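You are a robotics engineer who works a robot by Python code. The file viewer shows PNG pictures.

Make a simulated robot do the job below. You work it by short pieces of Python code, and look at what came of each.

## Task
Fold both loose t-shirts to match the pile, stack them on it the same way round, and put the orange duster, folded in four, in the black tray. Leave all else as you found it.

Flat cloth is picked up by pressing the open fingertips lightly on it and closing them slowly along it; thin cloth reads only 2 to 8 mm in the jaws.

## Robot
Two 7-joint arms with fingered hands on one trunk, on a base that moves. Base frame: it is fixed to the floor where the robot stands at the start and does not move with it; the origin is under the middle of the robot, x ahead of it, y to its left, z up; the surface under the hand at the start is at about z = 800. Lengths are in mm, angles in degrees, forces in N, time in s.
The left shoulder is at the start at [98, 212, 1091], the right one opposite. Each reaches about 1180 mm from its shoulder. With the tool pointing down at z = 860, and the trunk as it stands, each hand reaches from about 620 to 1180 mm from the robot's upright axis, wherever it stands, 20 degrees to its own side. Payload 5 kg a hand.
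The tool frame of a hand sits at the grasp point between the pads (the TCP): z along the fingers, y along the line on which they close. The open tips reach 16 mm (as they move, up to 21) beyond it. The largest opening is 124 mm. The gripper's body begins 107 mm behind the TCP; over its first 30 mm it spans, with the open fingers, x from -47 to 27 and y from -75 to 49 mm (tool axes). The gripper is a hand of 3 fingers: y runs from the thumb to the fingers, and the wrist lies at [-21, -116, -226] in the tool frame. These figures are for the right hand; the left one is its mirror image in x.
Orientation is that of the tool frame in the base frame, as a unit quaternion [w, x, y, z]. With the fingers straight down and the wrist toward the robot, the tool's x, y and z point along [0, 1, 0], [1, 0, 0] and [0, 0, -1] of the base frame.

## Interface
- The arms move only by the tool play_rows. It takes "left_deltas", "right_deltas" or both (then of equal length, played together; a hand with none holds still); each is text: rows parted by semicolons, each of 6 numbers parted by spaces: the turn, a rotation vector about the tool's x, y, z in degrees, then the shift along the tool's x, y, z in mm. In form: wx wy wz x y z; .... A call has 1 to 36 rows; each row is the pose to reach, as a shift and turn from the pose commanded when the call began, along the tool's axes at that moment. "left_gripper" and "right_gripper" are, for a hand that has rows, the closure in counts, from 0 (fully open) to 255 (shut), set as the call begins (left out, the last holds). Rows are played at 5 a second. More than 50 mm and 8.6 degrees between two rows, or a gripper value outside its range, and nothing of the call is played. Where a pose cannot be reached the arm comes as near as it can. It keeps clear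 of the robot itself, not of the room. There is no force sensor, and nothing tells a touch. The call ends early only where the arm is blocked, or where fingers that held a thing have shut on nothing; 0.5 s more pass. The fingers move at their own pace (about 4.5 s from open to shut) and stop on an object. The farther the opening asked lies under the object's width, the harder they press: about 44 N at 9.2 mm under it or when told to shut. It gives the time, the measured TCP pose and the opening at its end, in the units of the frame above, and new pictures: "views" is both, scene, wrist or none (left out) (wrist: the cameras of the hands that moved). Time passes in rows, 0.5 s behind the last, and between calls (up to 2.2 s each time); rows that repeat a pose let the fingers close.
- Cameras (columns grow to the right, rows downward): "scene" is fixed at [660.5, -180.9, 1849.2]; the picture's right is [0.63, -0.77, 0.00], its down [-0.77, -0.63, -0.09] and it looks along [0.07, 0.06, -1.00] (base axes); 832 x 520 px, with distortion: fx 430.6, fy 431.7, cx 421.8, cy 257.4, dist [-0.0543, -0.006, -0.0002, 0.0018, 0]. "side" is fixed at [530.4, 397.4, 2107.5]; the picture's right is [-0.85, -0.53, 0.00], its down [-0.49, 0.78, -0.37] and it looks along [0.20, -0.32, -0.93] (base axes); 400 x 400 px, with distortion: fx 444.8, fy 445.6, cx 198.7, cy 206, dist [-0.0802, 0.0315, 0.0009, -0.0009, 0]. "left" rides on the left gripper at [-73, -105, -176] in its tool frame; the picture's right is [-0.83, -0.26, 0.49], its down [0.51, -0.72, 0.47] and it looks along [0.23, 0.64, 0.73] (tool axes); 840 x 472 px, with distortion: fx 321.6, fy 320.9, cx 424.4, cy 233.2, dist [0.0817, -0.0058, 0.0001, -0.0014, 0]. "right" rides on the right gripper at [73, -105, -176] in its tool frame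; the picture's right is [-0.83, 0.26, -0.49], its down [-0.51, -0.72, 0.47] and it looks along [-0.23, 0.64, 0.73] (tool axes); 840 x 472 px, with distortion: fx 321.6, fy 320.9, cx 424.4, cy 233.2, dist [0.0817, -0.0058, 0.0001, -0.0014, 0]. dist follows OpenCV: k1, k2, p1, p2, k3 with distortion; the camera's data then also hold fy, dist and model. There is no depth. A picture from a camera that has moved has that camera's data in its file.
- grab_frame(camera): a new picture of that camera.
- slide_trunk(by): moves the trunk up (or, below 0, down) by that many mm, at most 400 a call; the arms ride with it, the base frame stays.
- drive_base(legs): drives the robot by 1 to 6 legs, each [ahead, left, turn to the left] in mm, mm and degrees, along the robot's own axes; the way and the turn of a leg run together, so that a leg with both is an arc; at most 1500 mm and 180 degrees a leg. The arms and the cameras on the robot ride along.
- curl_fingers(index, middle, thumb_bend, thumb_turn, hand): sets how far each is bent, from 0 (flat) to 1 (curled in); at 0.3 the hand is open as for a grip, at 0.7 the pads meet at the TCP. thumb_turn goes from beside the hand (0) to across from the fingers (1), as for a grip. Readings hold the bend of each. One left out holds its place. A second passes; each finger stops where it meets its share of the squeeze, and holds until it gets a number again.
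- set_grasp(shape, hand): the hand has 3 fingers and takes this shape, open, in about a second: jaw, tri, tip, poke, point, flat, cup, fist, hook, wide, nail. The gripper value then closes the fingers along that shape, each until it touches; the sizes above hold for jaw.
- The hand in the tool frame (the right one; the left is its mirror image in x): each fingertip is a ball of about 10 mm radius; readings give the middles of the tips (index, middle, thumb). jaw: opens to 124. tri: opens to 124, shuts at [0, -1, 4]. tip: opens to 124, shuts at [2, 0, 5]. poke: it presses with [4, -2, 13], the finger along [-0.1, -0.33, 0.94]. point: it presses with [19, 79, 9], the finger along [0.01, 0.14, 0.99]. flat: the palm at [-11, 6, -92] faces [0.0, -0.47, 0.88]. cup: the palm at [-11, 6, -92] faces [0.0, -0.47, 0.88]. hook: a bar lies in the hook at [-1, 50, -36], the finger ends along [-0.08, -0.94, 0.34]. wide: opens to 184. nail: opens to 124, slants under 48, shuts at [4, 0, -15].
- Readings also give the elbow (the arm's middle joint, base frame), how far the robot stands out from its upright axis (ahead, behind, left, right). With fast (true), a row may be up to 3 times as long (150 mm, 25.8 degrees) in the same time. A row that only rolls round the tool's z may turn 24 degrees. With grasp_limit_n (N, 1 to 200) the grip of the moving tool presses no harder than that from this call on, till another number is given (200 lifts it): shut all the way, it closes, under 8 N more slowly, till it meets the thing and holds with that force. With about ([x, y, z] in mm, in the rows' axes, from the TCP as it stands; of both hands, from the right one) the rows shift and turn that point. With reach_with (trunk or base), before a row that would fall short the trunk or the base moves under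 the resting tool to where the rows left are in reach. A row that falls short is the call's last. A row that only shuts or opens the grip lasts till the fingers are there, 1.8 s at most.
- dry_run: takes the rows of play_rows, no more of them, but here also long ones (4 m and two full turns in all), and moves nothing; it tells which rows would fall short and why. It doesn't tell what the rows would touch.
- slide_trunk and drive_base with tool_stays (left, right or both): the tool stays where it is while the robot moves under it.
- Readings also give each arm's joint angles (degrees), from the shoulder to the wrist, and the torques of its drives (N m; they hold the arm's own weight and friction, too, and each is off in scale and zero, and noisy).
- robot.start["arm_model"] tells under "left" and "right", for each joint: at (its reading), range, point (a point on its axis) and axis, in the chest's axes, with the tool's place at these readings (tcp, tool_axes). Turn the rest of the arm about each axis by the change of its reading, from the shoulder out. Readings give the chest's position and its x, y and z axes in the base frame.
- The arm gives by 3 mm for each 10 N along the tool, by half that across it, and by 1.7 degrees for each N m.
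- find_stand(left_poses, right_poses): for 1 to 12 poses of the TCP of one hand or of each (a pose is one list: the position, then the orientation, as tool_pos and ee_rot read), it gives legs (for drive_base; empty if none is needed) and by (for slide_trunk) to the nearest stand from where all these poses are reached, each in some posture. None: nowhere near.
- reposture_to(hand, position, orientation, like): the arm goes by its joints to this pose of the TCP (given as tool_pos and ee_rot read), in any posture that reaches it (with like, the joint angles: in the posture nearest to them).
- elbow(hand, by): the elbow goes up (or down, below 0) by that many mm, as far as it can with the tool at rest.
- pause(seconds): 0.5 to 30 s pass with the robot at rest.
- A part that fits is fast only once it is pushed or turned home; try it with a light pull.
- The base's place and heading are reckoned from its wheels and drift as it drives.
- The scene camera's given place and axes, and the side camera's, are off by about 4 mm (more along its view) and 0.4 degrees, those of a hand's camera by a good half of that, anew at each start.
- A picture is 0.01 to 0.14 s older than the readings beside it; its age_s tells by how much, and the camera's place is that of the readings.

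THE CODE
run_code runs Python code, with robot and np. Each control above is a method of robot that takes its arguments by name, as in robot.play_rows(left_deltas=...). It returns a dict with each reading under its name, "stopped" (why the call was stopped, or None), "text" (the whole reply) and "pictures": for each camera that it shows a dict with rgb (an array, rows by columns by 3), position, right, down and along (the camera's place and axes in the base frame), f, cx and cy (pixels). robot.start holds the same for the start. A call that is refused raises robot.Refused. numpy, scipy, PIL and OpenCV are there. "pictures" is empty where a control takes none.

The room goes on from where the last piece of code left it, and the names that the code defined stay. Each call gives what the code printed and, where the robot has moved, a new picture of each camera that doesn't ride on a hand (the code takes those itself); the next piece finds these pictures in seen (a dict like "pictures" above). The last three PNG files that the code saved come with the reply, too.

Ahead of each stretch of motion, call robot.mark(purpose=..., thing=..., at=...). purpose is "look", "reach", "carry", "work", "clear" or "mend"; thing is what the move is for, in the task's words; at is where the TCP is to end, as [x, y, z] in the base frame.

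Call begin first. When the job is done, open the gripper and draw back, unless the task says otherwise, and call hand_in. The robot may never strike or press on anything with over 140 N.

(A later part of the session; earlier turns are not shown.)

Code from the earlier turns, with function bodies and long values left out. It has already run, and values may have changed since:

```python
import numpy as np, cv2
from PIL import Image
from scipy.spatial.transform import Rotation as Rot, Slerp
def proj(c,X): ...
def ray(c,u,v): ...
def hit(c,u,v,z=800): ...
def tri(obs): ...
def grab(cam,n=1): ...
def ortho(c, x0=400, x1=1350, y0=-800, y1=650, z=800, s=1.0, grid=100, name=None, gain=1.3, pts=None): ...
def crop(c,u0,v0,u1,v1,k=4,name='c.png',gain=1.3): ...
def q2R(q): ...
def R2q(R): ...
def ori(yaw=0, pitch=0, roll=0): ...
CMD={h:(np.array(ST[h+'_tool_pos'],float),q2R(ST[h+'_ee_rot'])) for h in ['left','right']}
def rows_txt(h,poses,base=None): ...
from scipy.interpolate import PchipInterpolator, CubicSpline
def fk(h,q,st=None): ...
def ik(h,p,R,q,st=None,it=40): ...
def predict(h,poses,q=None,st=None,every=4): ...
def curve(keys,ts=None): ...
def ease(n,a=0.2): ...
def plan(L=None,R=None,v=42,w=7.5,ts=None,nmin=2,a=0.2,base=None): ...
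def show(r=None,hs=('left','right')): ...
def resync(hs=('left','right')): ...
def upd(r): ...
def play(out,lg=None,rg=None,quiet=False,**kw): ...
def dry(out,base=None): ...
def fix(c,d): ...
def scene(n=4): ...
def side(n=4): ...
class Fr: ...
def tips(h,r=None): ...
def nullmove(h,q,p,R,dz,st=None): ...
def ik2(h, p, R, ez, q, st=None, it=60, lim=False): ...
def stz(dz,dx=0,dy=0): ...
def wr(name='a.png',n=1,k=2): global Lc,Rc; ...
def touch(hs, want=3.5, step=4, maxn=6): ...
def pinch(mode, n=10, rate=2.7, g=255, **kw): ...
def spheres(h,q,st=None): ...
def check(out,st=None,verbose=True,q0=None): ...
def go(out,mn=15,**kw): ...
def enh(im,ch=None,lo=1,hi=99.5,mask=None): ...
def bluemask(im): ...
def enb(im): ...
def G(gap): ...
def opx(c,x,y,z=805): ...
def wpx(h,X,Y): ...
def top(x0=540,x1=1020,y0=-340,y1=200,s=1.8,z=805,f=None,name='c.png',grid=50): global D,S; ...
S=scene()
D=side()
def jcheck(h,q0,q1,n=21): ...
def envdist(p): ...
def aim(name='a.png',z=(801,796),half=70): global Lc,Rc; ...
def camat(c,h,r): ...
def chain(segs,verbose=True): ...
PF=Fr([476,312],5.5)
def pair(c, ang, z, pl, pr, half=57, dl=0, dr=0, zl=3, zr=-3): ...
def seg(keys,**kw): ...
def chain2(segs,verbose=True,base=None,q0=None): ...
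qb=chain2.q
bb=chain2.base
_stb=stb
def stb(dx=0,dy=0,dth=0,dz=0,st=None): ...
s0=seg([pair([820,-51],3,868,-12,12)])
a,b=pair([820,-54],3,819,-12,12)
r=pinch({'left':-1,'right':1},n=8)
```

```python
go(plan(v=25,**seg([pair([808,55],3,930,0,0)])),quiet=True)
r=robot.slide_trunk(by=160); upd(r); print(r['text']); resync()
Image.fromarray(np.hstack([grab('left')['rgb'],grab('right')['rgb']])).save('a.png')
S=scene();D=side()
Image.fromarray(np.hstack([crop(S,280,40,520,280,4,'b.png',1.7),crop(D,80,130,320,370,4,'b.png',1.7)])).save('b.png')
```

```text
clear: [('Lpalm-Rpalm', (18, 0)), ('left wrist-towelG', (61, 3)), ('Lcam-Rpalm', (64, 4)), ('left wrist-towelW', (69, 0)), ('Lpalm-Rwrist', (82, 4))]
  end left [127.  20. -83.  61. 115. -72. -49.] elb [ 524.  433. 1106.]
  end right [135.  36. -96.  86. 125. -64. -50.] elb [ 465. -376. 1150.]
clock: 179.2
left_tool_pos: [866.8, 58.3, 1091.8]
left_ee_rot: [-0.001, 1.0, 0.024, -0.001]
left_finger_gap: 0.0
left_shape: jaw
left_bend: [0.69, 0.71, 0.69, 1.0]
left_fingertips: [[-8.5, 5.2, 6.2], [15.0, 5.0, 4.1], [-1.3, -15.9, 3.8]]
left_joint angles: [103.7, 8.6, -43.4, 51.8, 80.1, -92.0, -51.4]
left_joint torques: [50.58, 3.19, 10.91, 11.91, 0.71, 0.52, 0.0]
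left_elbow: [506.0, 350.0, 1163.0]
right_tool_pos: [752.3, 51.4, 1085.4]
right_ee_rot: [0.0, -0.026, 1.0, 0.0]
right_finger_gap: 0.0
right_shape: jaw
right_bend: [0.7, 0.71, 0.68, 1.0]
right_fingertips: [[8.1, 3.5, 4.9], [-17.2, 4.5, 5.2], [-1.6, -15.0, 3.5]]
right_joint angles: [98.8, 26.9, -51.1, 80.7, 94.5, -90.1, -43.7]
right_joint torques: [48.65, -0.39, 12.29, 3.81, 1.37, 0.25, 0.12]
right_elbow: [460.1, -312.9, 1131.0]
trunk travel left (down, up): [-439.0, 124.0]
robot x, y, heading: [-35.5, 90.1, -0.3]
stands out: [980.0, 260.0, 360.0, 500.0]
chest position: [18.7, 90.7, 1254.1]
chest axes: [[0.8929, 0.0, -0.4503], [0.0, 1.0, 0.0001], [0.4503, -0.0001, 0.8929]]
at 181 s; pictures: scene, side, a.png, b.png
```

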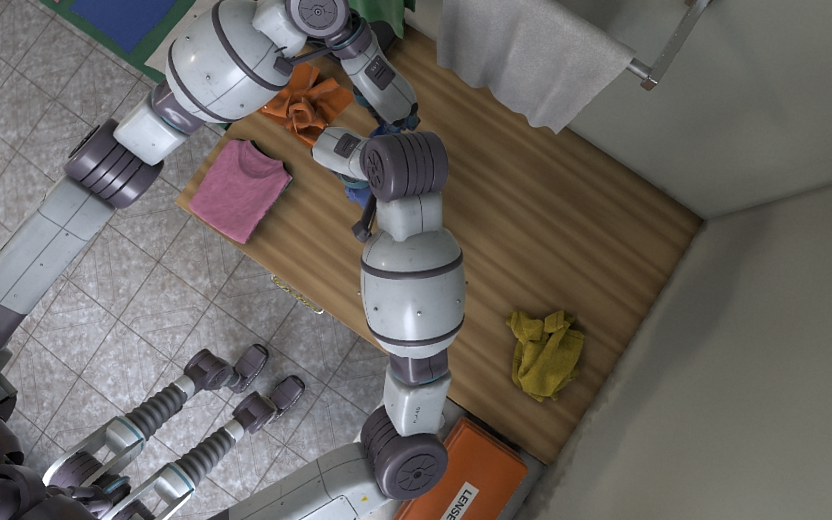

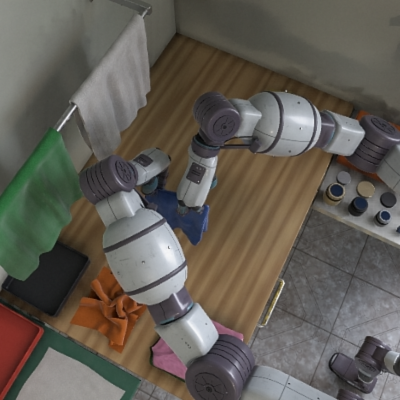

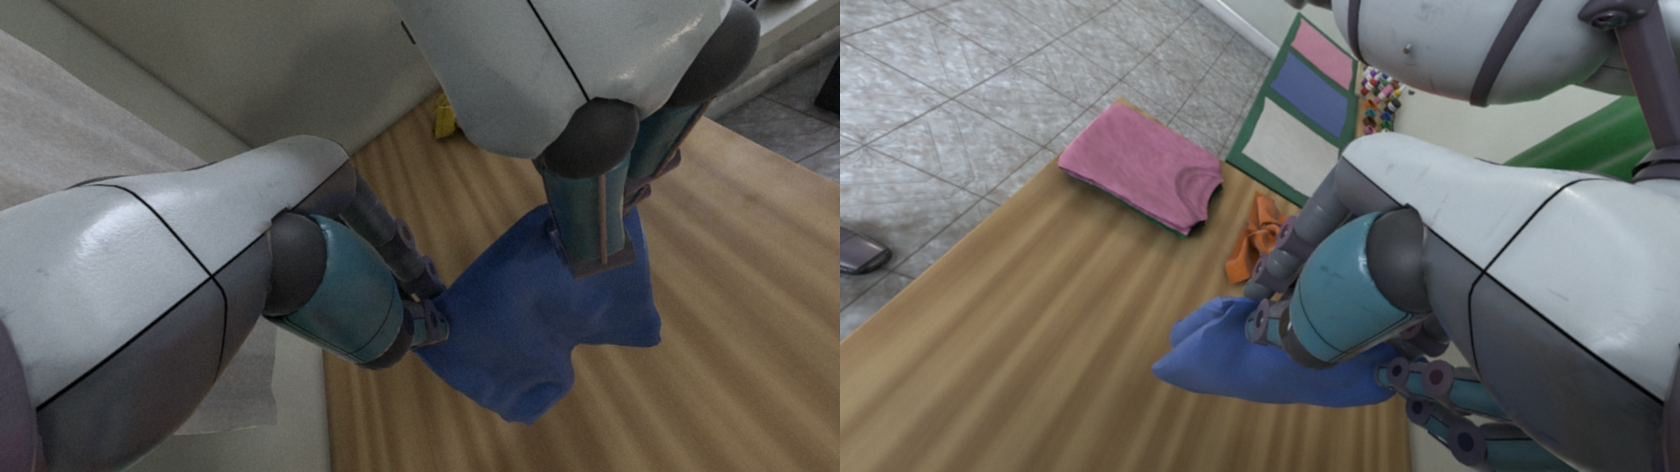

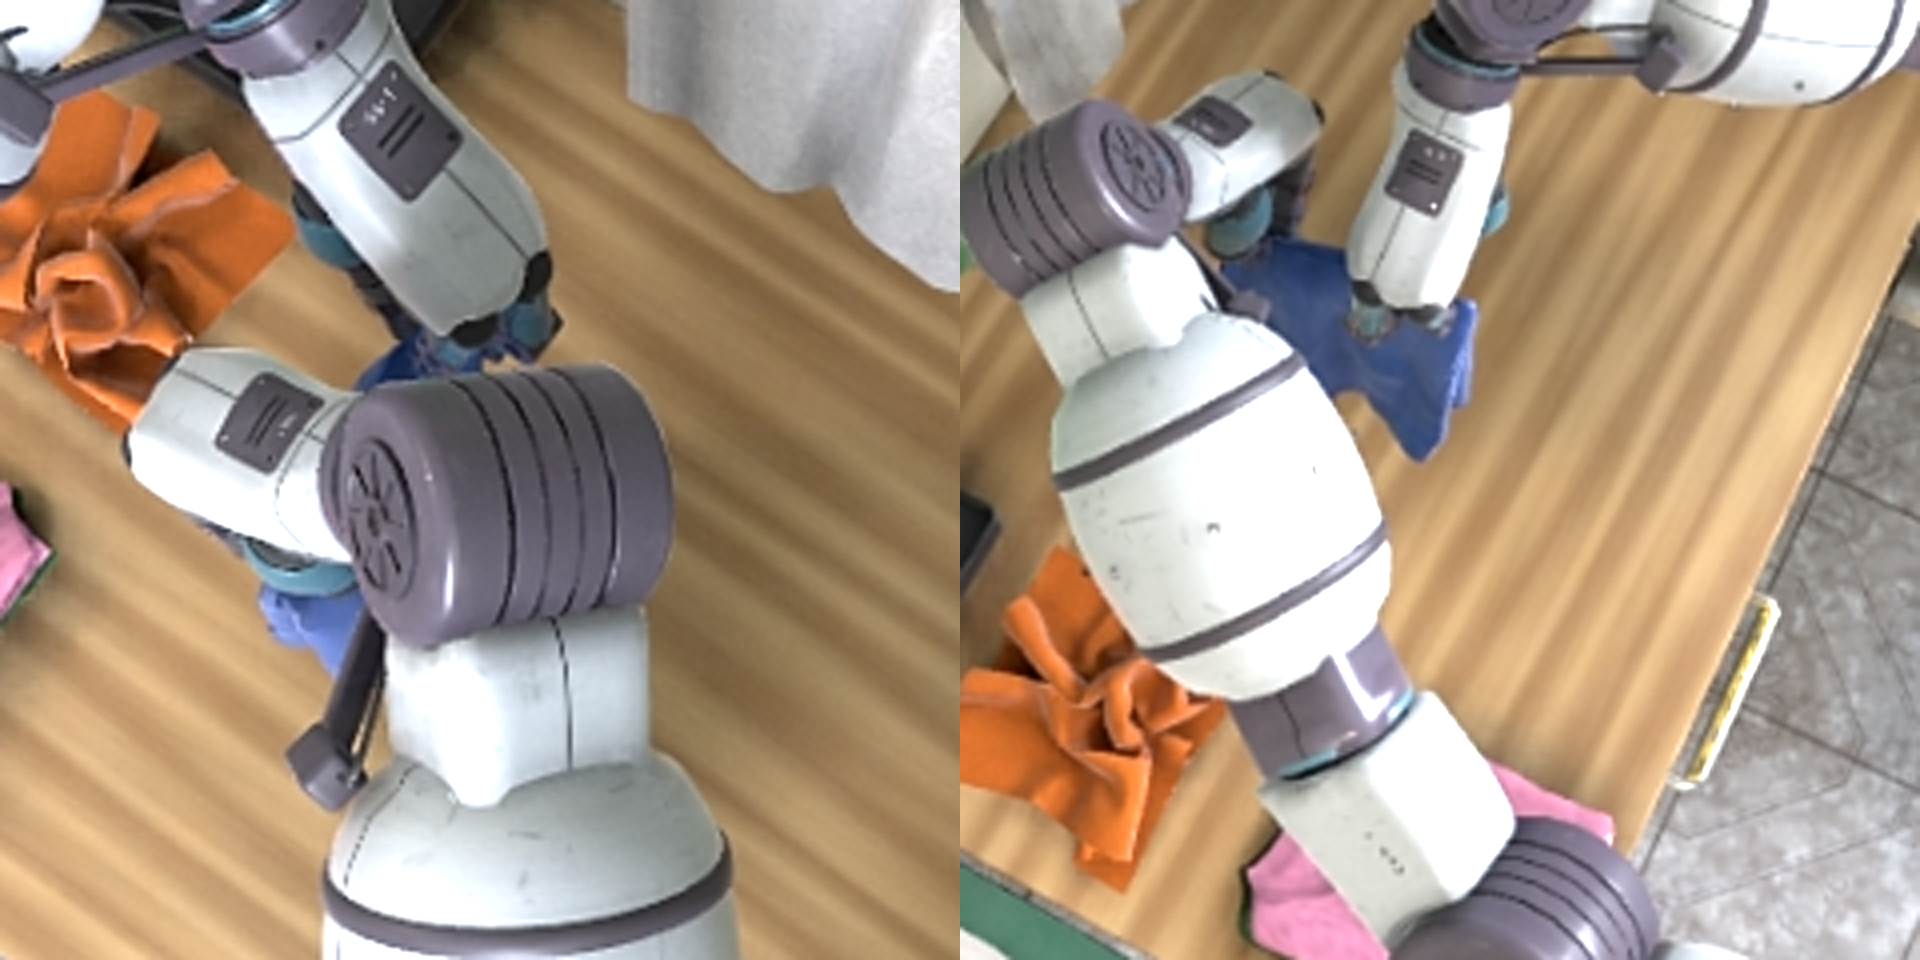

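```python
Lc=grab('left',4);Rc=grab('right',4)
print('hem near corner',tri([(Lc,660,345),(D,195.5,245)]))
a=enb(cv2.resize(Lc['rgb'][180:440,390:690],None,fx=3.4,fy=3.4,interpolation=cv2.INTER_CUBIC)); b=enb(cv2.resize(Rc['rgb'][200:460,290:590],None,fx=3.4,fy=3.4,interpolation=cv2.INTER_CUBIC))
Image.fromarray(np.hstack([a,b])).save('a.png')
for z in (880,900,920,940): print(z,hit(Rc,313,370,z).round(),hit(Rc,330,322,z).round(),hit(Lc,528,422,z).round(),hit(Lc,575,347,z).round())
dl,dr=-18,-22
s3a=seg([pair([780,180],35,1092,0,-8,dl=dl/2,dr=dr/2),pair(PF(225,0,0)[:2],95.5,1095,0,-12,dl=dl,dr=dr)])
s4=seg([pair(PF(190,0,0)[:2],95.5,1040,0,-12,dl=dl,dr=dr),pair(PF(90,0,0)[:2],95.5,950,3,-12,dl=dl,dr=dr),pair(PF(18,0,0)[:2],95.5,880,5,-15,dl=dl,dr=dr)])
outs=chain2([s3a,s4])
dry({h:outs[0][h]+outs[1][h] for h in ('left','right')})
```

```text
hem near corner (array([733.10285671,  87.51423391, 884.50030599]), [np.float64(2.4735245670550676), np.float64(2.4735245670550956)])
880 [736.  34. 880.] [726.  86. 880.] [878. 114. 880.] [801.  66. 880.]
900 [733.  30. 900.] [724.  79. 900.] [873. 117. 900.] [800.  71. 900.]
920 [730.  25. 920.] [722.  71. 920.] [868. 119. 920.] [800.  76. 920.]
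940 [728.  20. 940.] [719.  64. 940.] [864. 121. 940.] [799.  81. 940.]
clear: [('Lpalm-Rpalm', (1, 9)), ('right jlim6', (16, 13)), ('Lcam-Rpalm', (49, 6)), ('Lpalm-Rwrist', (64, 7)), ('left wrist-towelG', (65, 0))]
  end left [ 79.  53. -30. 113.  60. -91.  26.] elb [ 297.  672. 1085.]
  end right [ 113.   -3.  -69.   56.  101. -111.  -98.] elb [ 512.  -61. 1228.]
clear: [('left jlim4', (12, 8)), ('Lpalm-Rpalm', (15, 0)), ('right jlim6', (19, 0)), ('Lcam-Rpalm', (72, 2)), ('Lpalm-Rwrist', (84, 1))]
  end left [ 31.  75. -23. 141.  35. -60.  51.] elb [  79.  762. 1114.]
  end right [  88.    9.  -73.   98.   85. -101.  -77.] elb [ 462. -159. 1027.]
every row is in reach
at 181 s; pictures: scene, side
```

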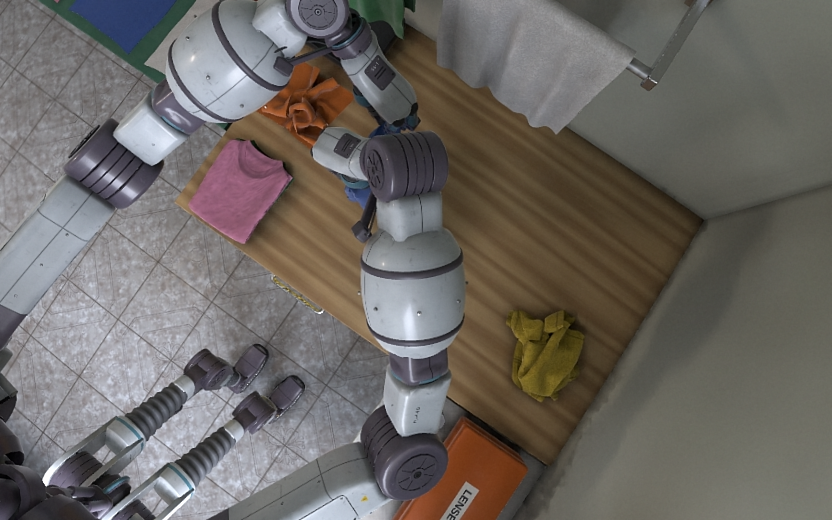

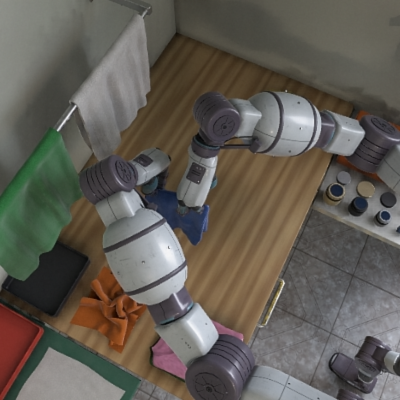

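View /workdir/runs/start0/a.png

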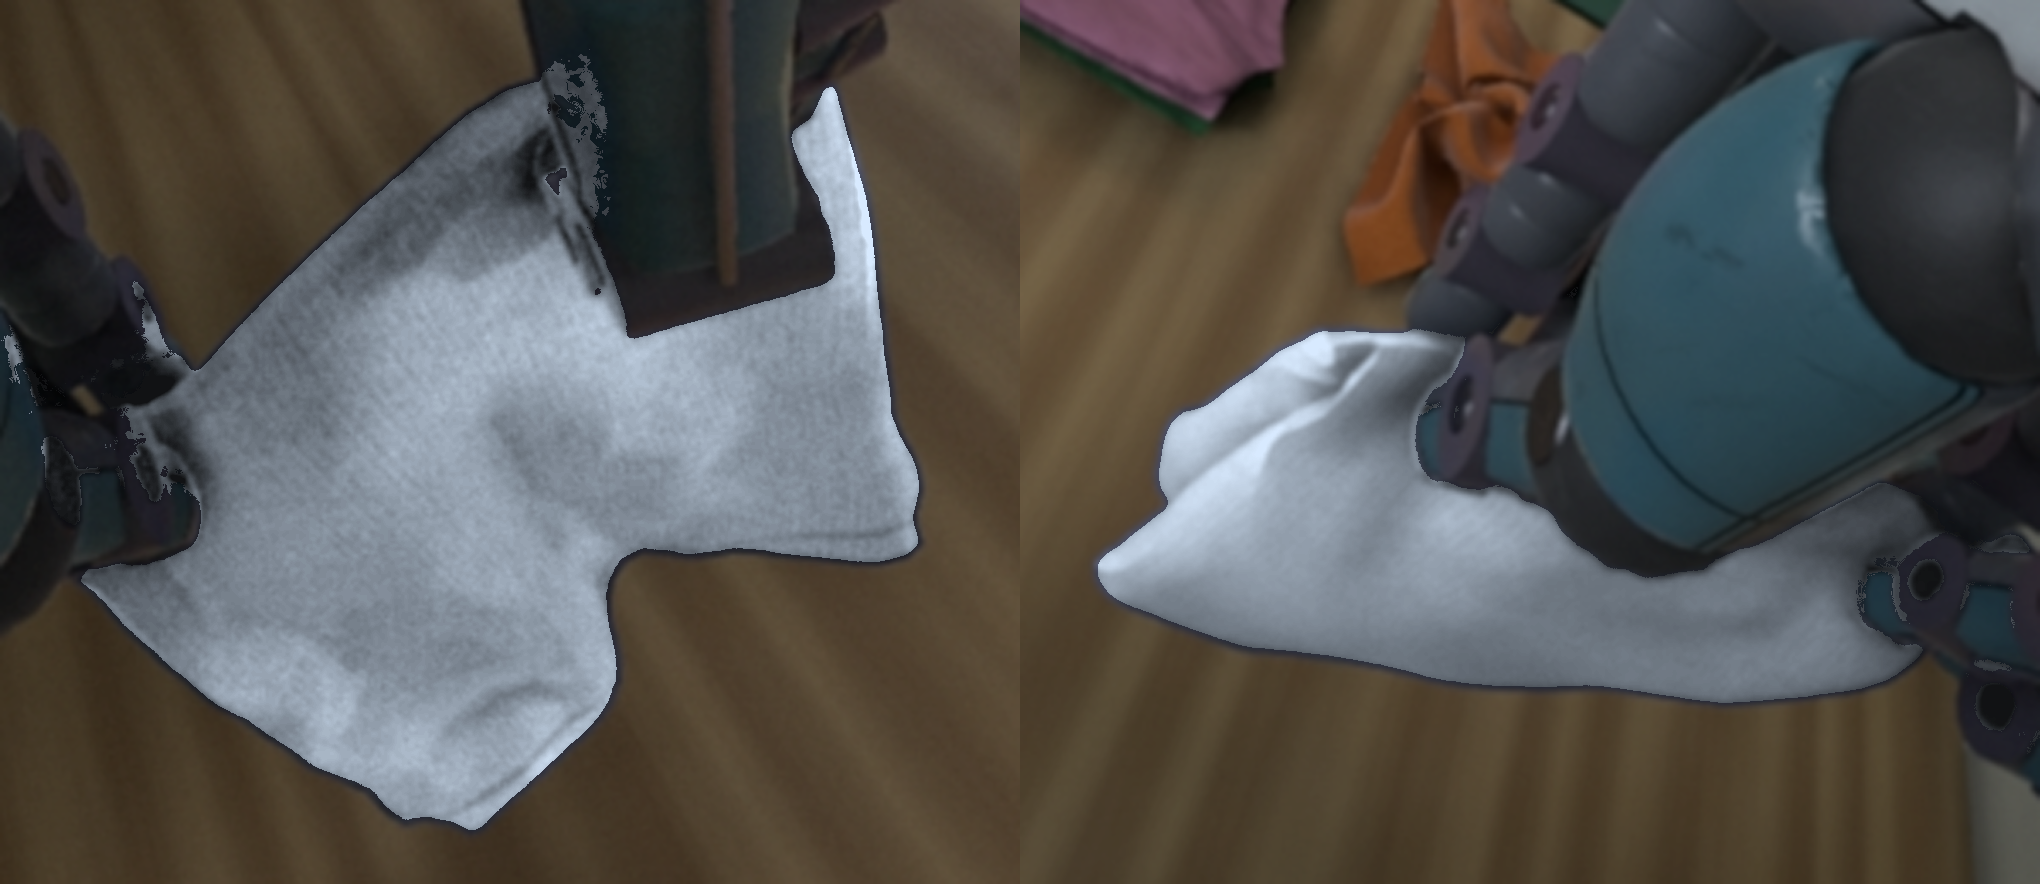

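```python
def pairpath(keys,n=9):
    # keys: cx,cy,ang,z,pl,pr,dl,dr
    K=np.array(keys,float); d=np.r_[0,np.cumsum(np.linalg.norm(np.diff(K[:,[0,1,3]],axis=0),axis=1)+np.abs(np.diff(K[:,2]))*2)]; f=PchipInterpolator(d/d[-1],K)
    ts=np.linspace(0,1,n+1); ks=[f(t) for t in ts[1:]]
    return seg([pair(k[:2],k[2],k[3],k[4],k[5],half=HALF,dl=k[6],dr=k[7]) for k in ks],ts=list(ts))
HALF=58
c0=(CMD['left'][0]+CMD['right'][0])/2
k1=[*PF(255,0,0)[:2],95.5,1078,0,-18,-18,-20]
s3=pairpath([[c0[0],c0[1],3,c0[2],0,0,0,0],[775,190,40,1092,0,-10,-8,-9],k1])
k2=[*PF(22,0,0)[:2],95.5,888,3,-18,-22,-20]
s4=pairpath([k1,[*PF(228,0,0)[:2],95.5,1042,0,-18,-18,-20],[*PF(190,0,0)[:2],95.5,1032,0,-18,-18,-20],[*PF(120,0,0)[:2],95.5,1005,0,-18,-19,-20],[*PF(55,0,0)[:2],95.5,946,2,-18,-21,-20],k2],12)
outs=chain2([dict(v=30,w=5,**s3),dict(v=20,**s4)])
go(outs[0],mn=8)
Image.fromarray(np.hstack([grab('left')['rgb'],grab('right')['rgb']])).save('a.png')
```

```text
clear: [('Lpalm-Rpalm', (13, 19)), ('right jlim6', (24, 20)), ('Lcam-Rpalm', (59, 8)), ('left wrist-towelG', (63, 0)), ('Lpalm-Rwrist', (72, 19))]
  end left [ 79.  51. -31. 108.  58. -89.  24.] elb [ 308.  661. 1077.]
  end right [ 114.   -5.  -71.   54.   95. -109. -104.] elb [ 511.  -50. 1230.]
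clear: [('Lpalm-Rpalm', (13, 0)), ('left jlim4', (18, 19)), ('right jlim6', (25, 0)), ('Lcam-Rpalm', (62, 6)), ('Lpalm-Rwrist', (72, 0))]
  end left [ 34.  76. -23. 140.  42. -60.  44.] elb [  85.  762. 1118.]
  end right [  91.    9.  -75.   99.   85. -100.  -77.] elb [ 470. -159. 1043.]
clear: [('Lpalm-Rpalm', (13, 19)), ('right jlim6', (24, 20)), ('Lcam-Rpalm', (59, 8)), ('left wrist-towelG', (63, 0)), ('Lpalm-Rwrist', (72, 19))]
  end left [ 79.  51. -31. 108.  58. -89.  24.] elb [ 308.  661. 1077.]
  end right [ 114.   -5.  -71.   54.   95. -109. -104.] elb [ 511.  -50. 1230.]
t 185.8 rows 21
left pos [ 723.5  393.3 1081.6] err [-0.8 -0.9  0.6] rerr [-0.7 -0.1 -0.4] gap 0.0 elb [ 306.  660. 1074.]
   tips [[-8.5, 5.2, 6.2], [15.3, 4.2, 5.8], [1.1, -15.6, 4.0]] z [1075.5 1075.8 1077.4] q [ 79.  50. -30. 109.  57. -89.  24.] tq [33.19, 18.83, 15.88, 6.35, -1.29, 0.02, -0.12]
right pos [ 732.8  281.6 1077.4] err [-2.6  2.9  2.4] rerr [-0.2 -0.4 -0.3] gap 0.0 elb [ 510.  -58. 1273.]
   tips [[7.6, 4.2, 5.1], [-16.9, 4.7, 4.9], [-0.6, -13.1, 3.2]] z [1071.2 1071.4 1078.4] q [ 120.   -3.  -83.   54.  107. -103. -105.] tq [50.28, 4.38, 10.37, -4.3, -0.25, -1.55, 0.37]
at 187 s; pictures: scene, side, a.png
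```

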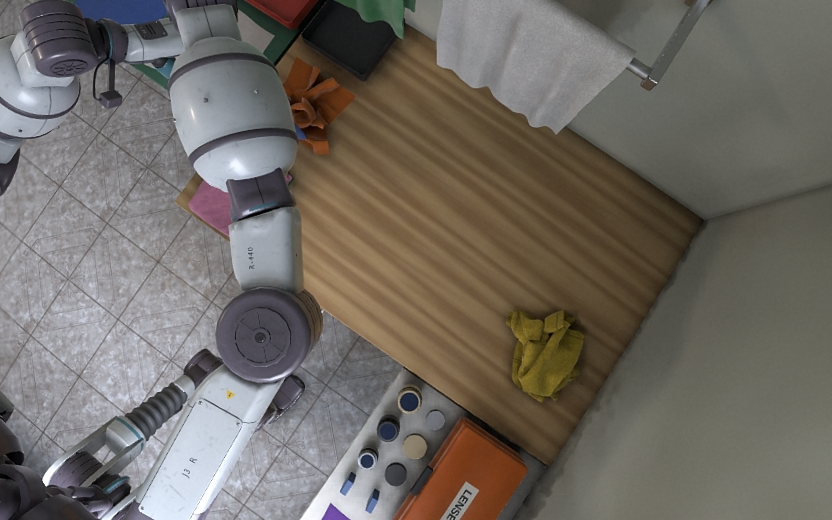

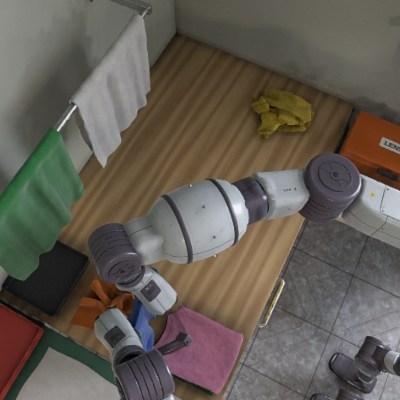

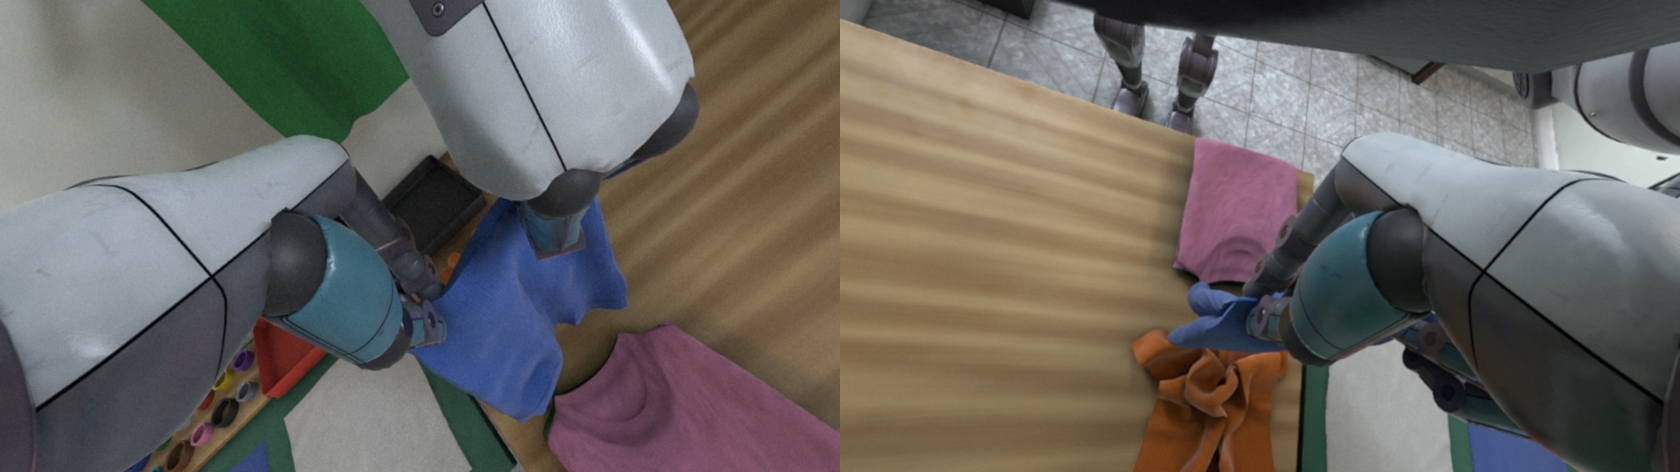

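```python
Lc=grab('left',2);Rc=grab('right',2)
for nm,px in (('right corner',(625,305)),('mid',(557,326)),('left mid',(562,365)),('left corner',(527,420))):
    p=hit(Lc,*px,874); print(nm,p.round(),PF.inv(p).round())
for nm,px in (('shoulder',(1168-840,337)),('hem',(1190-840,290))):
    p=hit(Rc,*px,876); print(nm,p.round(),PF.inv(p).round())
print(tri([(Lc,615,335),(Rc,1203-840,283)]),tri([(Lc,672,325),(Rc,1178-840,262)]))
Image.fromarray(np.hstack([ortho(c,450,800,200,480,z=836,s=2.5,grid=20) for c in (Lc,Rc)])).save('a.png')
```

```text
right corner [704. 266. 874.] [222. -67.]
mid [726. 332. 874.] [251.  -4.]
left mid [694. 355. 874.] [221.  22.]
left corner [675. 417. 874.] [209.  85.]
shoulder [772. 255. 876.] [289. -86.]
hem [716. 264. 876.] [234. -70.]
(array([698.05015465, 288.29434659, 825.30483002]), [np.float64(0.8386340086248518), np.float64(0.8386340086246987)]) (array([677.13338997, 244.40770097, 832.4746549 ]), [np.float64(2.7845636254098394), np.float64(2.784563625409737)])
at 187 s; pictures: a.png
```

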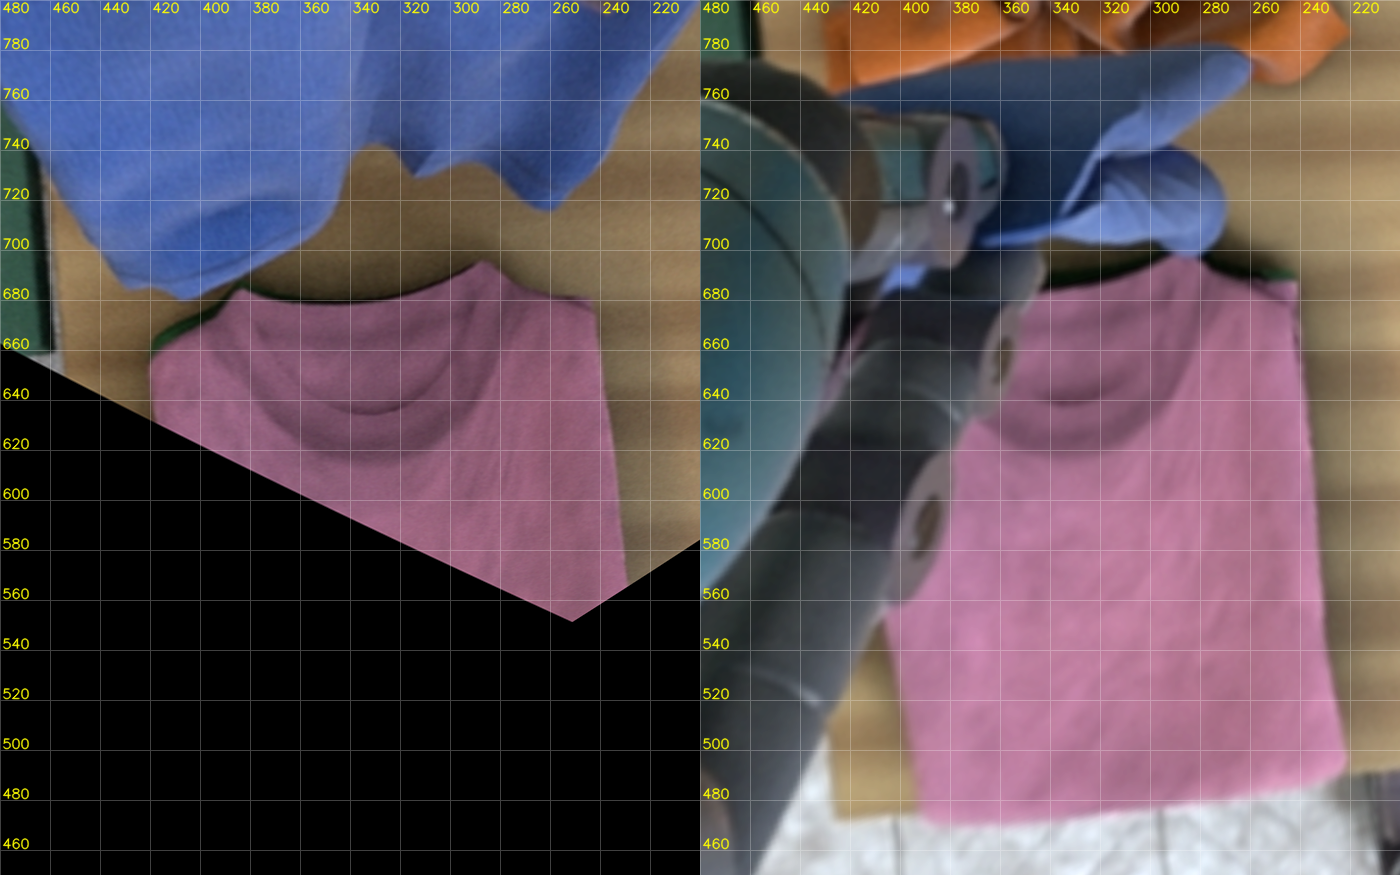

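```python
def K(u,z,pl=0,pr=-18,dl=-18,dr=-20,v=-2): return [*PF(u,v,0)[:2],95.5,z,pl,pr,dl,dr]
s4=pairpath([k1,K(224,1038),K(185,1026),K(118,996,dl=-19)],8)
go(plan(v=18,**s4),mn=8)
Image.fromarray(np.hstack([grab('left')['rgb'],grab('right')['rgb']])).save('a.png')
```

```text
clear: [('Lpalm-Rpalm', (13, 0)), ('right jlim6', (51, 0)), ('left jlim4', (60, 11)), ('Lcam-Rpalm', (62, 6)), ('Lpalm-Rwrist', (72, 0))]
  end left [ 59.  63. -25. 129.  57. -81.  34.] elb [ 189.  720. 1066.]
  end right [112.   7. -84.  85. 104. -94. -87.] elb [ 513. -148. 1209.]
t 189.9 rows 12
left pos [587.5 377.3 999.9] err [-0.6 -1.8  0.9] rerr [-0.6  0.2 -0.4] gap 0.0 elb [ 189.  720. 1064.]
   tips [[-8.5, 5.2, 6.2], [15.3, 4.2, 5.8], [1.1, -15.6, 4.0]] z [993.7 994.2 995.7] q [ 59.  62. -25. 130.  56. -82.  35.] tq [23.29, 24.75, 15.81, 6.63, -1.09, -0.15, -0.01]
right pos [597.1 266.1 995.8] err [-2.1  2.5  2.8] rerr [ 0.  -0.2 -0.3] gap 0.0 elb [ 514. -148. 1239.]
   tips [[9.4, 4.8, 4.8], [-16.9, 4.7, 4.9], [-0.6, -13.1, 3.2]] z [989.7 989.7 996.8] q [116.   8. -89.  86. 108. -90. -88.] tq [46.18, 1.77, 13.97, -4.26, 0.27, -1.48, 0.16]
at 191 s; pictures: scene, side, a.png
```

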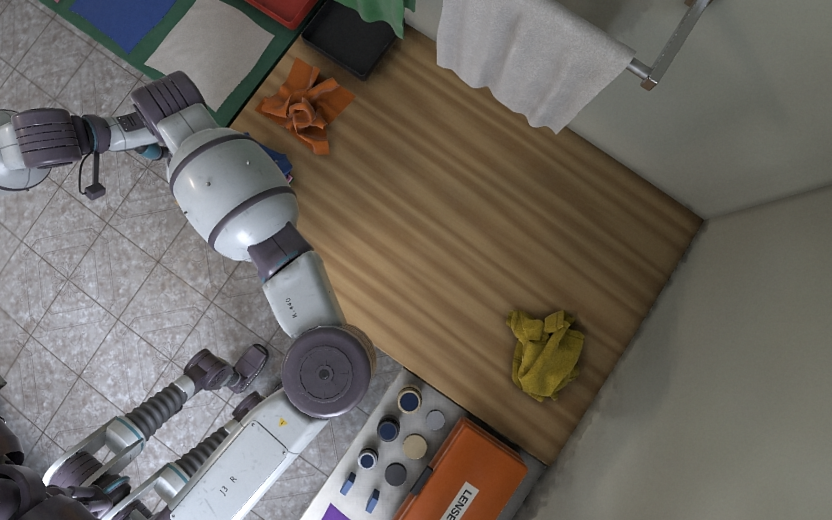

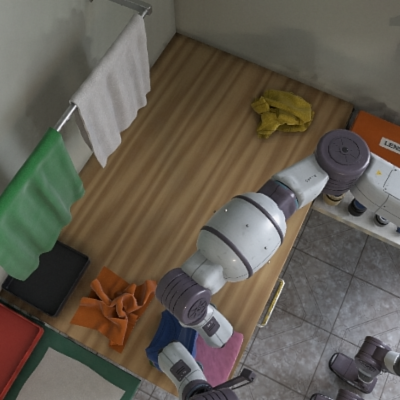

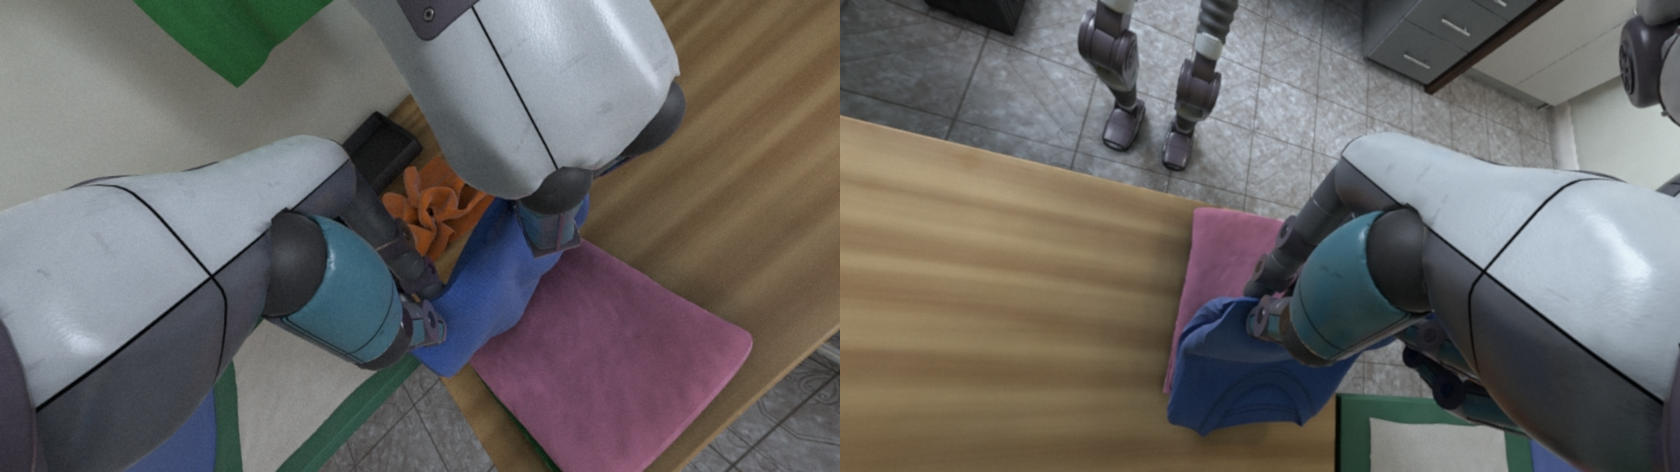

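```python
s5=pairpath([K(118,996,dl=-19),K(55,938,2,dl=-21),K(24,886,3,dl=-22)],6)
go(plan(v=18,**s5),mn=8)
Lc=grab('left',2);Rc=grab('right',2);D=side()
Image.fromarray(np.hstack([Lc['rgb'],Rc['rgb']])).save('a.png')
Image.fromarray(np.hstack([ortho(c,440,780,200,480,z=845,s=2.2,grid=20) for c in (Lc,Rc,D)])).save('b.png')
```

```text
clear: [('Lpalm-Rpalm', (14, 0)), ('left jlim4', (19, 9)), ('Lcam-Rpalm', (64, 0)), ('Lpalm-Rwrist', (73, 0)), ('Lwrist-Rpalm', (99, 0))]
  end left [ 33.  74. -22. 139.  42. -61.  42.] elb [  84.  758. 1103.]
  end right [109.  11. -95.  99. 100. -81. -79.] elb [ 507. -174. 1178.]
t 193.2 rows 10
left pos [493.9 368.4 889.5] err [-0.6 -1.6  0.5] rerr [-0.5 -0.1  0. ] gap 0.0 elb [  84.  760. 1108.]
   tips [[-8.5, 5.2, 6.2], [15.3, 4.2, 5.8], [1.1, -15.6, 4.0]] z [883.6 884.  884.5] q [ 33.  74. -23. 140.  42. -60.  44.] tq [14.0, 29.77, 14.18, 7.41, -0.96, -0.06, -0.16]
right pos [503.3 256.7 885.6] err [-2.3  2.1  2.6] rerr [ 0.  -0.2 -0.3] gap 0.0 elb [ 508. -172. 1178.]
   tips [[9.4, 4.8, 4.8], [-16.9, 4.7, 4.9], [-0.6, -13.1, 3.2]] z [879.5 879.5 886.6] q [109.  10. -95.  99. 100. -81. -79.] tq [42.0, 0.16, 13.85, -1.33, 0.31, -1.34, 0.22]
at 193 s; pictures: scene, side, a.png, b.png
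```

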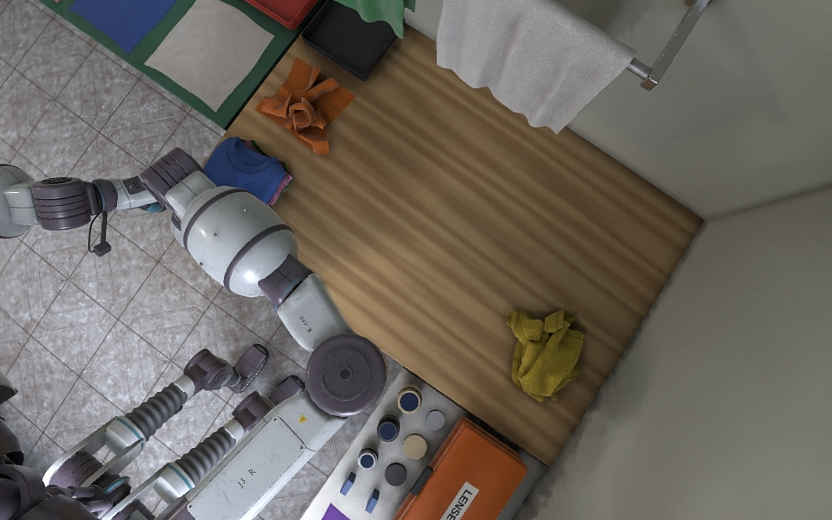

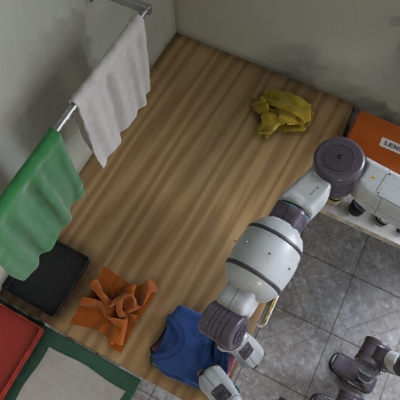

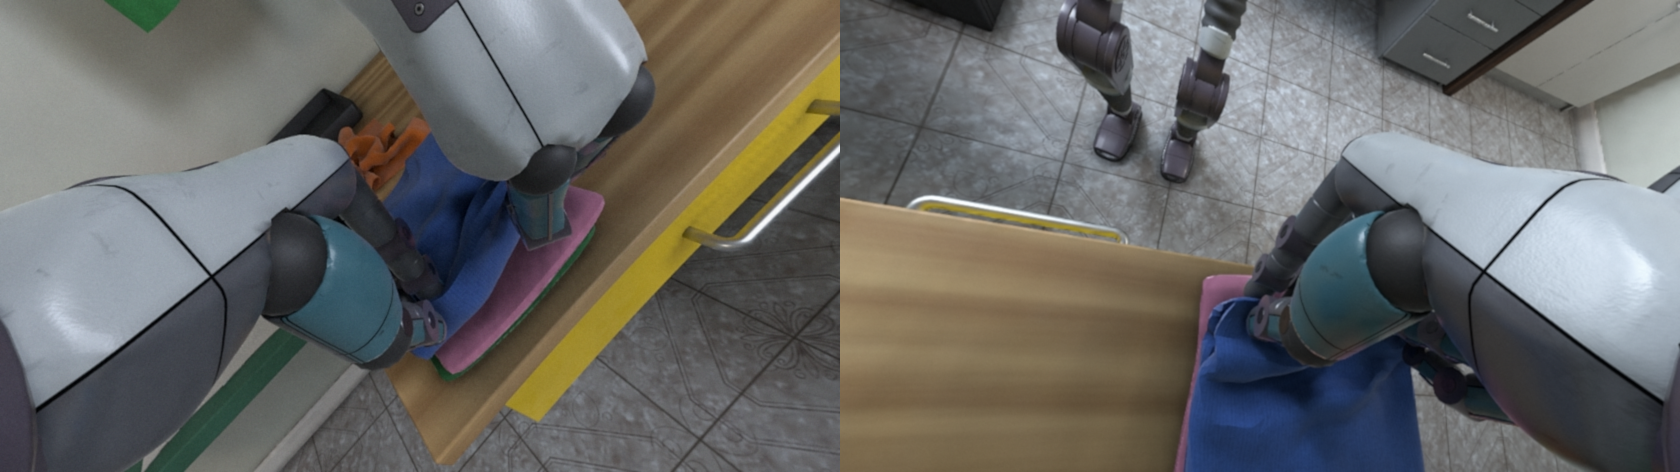

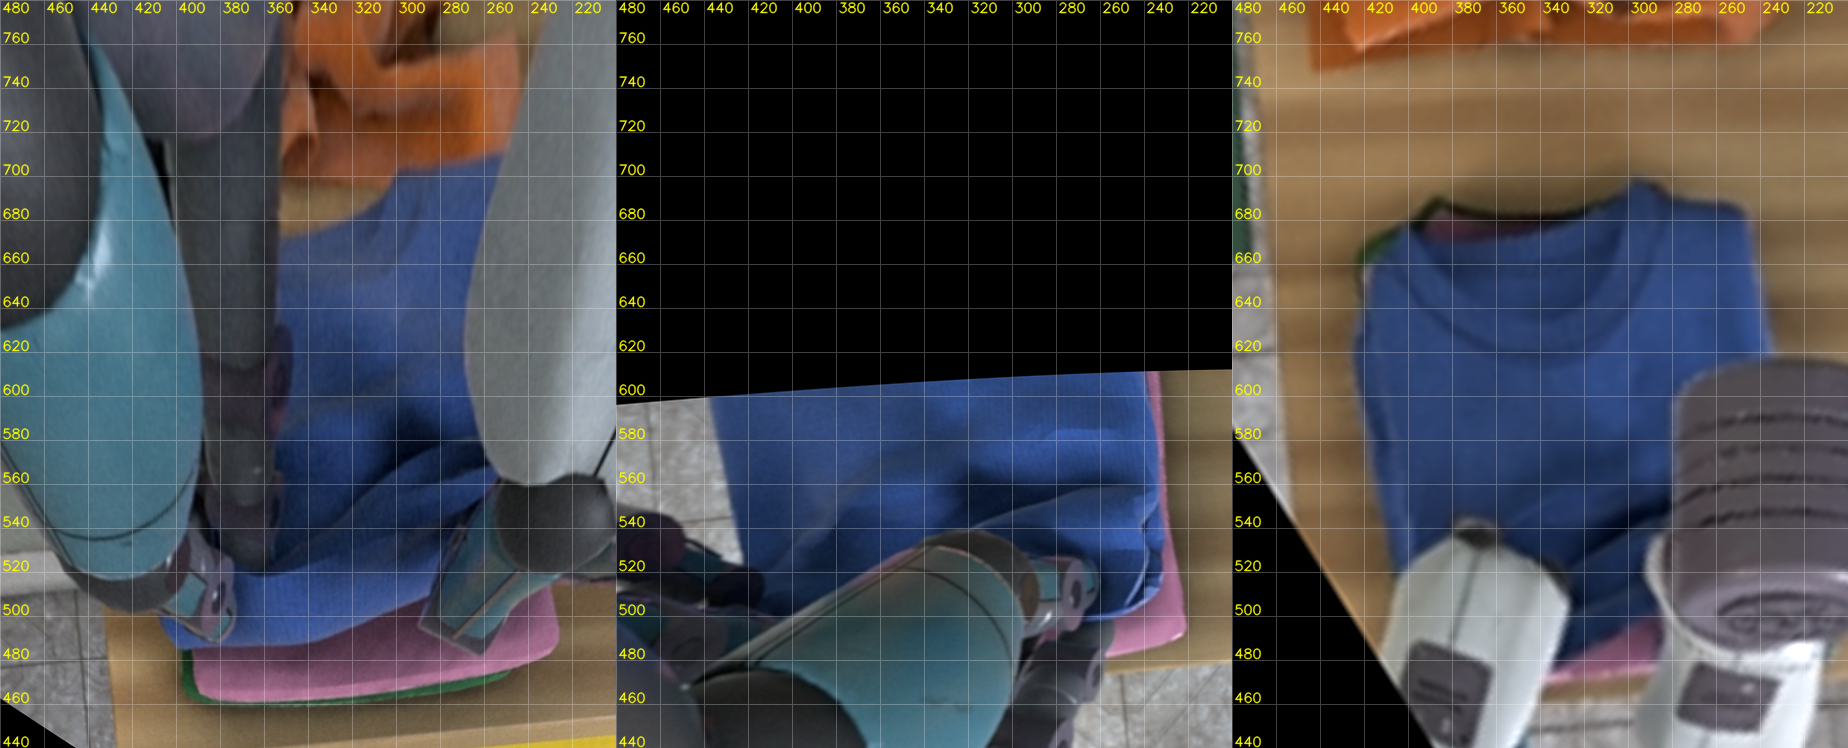

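```python
s6=pairpath([K(24,886,3,dl=-22),K(19,869,5,dl=-20,dr=-16,v=-5)],3)
go(plan(v=7,**s6),mn=5,quiet=True)
robot.mark(purpose='clear',thing='blue t-shirt',at=list(PF(20,0,960)))
s7=pairpath([K(19,869,5,dl=-20,dr=-16,v=-5),K(8,874,4,dl=-21,dr=-16,v=-5)],3)
go(plan(v=2.2,nmin=6,a=0,**s7),mn=3,lg=G(30),rg=G(30),quiet=True)
s8=pairpath([K(8,874,4,dl=-21,dr=-16,v=-5),K(10,925,0,dl=-22,dr=-18,v=-5)],3)
go(plan(v=14,**s8),mn=3)
Image.fromarray(np.hstack([grab('left')['rgb'],grab('right')['rgb']])).save('a.png')
```

```text
clear: [('left jlim4', (16, 2)), ('Lpalm-Rpalm', (17, 0)), ('Lcam-Rpalm', (74, 2)), ('Lpalm-Rwrist', (77, 2)), ('right palm-pile', (93, 2))]
  end left [ 30.  74. -23. 140.  35. -59.  47.] elb [  76.  757. 1099.]
  end right [108.  11. -96.  99.  99. -81. -82.] elb [ 506. -173. 1169.]
clear: [('left jlim4', (12, 5)), ('Lpalm-Rpalm', (18, 5)), ('Lcam-Rpalm', (73, 5)), ('Lpalm-Rwrist', (76, 5)), ('right palm-pile', (94, 0))]
  end left [ 30.  75. -23. 141.  37. -59.  47.] elb [  75.  761. 1111.]
  end right [108.  11. -96. 101.  99. -81. -81.] elb [ 506. -176. 1169.]
clear: [('left jlim4', (9, 2)), ('Lpalm-Rpalm', (15, 4)), ('Lcam-Rpalm', (68, 4)), ('Lpalm-Rwrist', (71, 4)), ('Lwrist-Rwrist', (101, 4))]
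  end left [ 39.  75. -22. 142.  50. -67.  42.] elb [  97.  761. 1118.]
  end right [112.  11. -93. 102. 103. -83. -78.] elb [ 510. -179. 1199.]
t 197.9 rows 5
left pos [481.  365.1 927.9] err [ 0.1 -0.6 -0.1] rerr [-0.4 -0.   0. ] gap 29.0 elb [  95.  761. 1118.]
   tips [[-8.1, 24.0, 5.1], [15.9, 23.8, 5.5], [0.5, -26.1, 4.3]] z [923.  922.6 923.4] q [ 38.  75. -22. 142.  49. -67.  42.] tq [14.75, 27.99, 14.9, 6.48, -0.94, 0.89, 0.15]
right pos [491.  251.3 924.3] err [-1.   1.1  2.3] rerr [-0.  -0.4 -0.2] gap 29.7 elb [ 509. -179. 1200.]
   tips [[8.2, 23.5, 5.5], [-15.0, 24.9, 4.1], [0.5, -26.0, 4.2]] z [911.8 912.8 928.3] q [111.  11. -93. 102. 103. -83. -78.] tq [41.21, -2.35, 14.82, -1.21, 0.91, -0.36, 0.04]
at 198 s; pictures: scene, side, a.png
```

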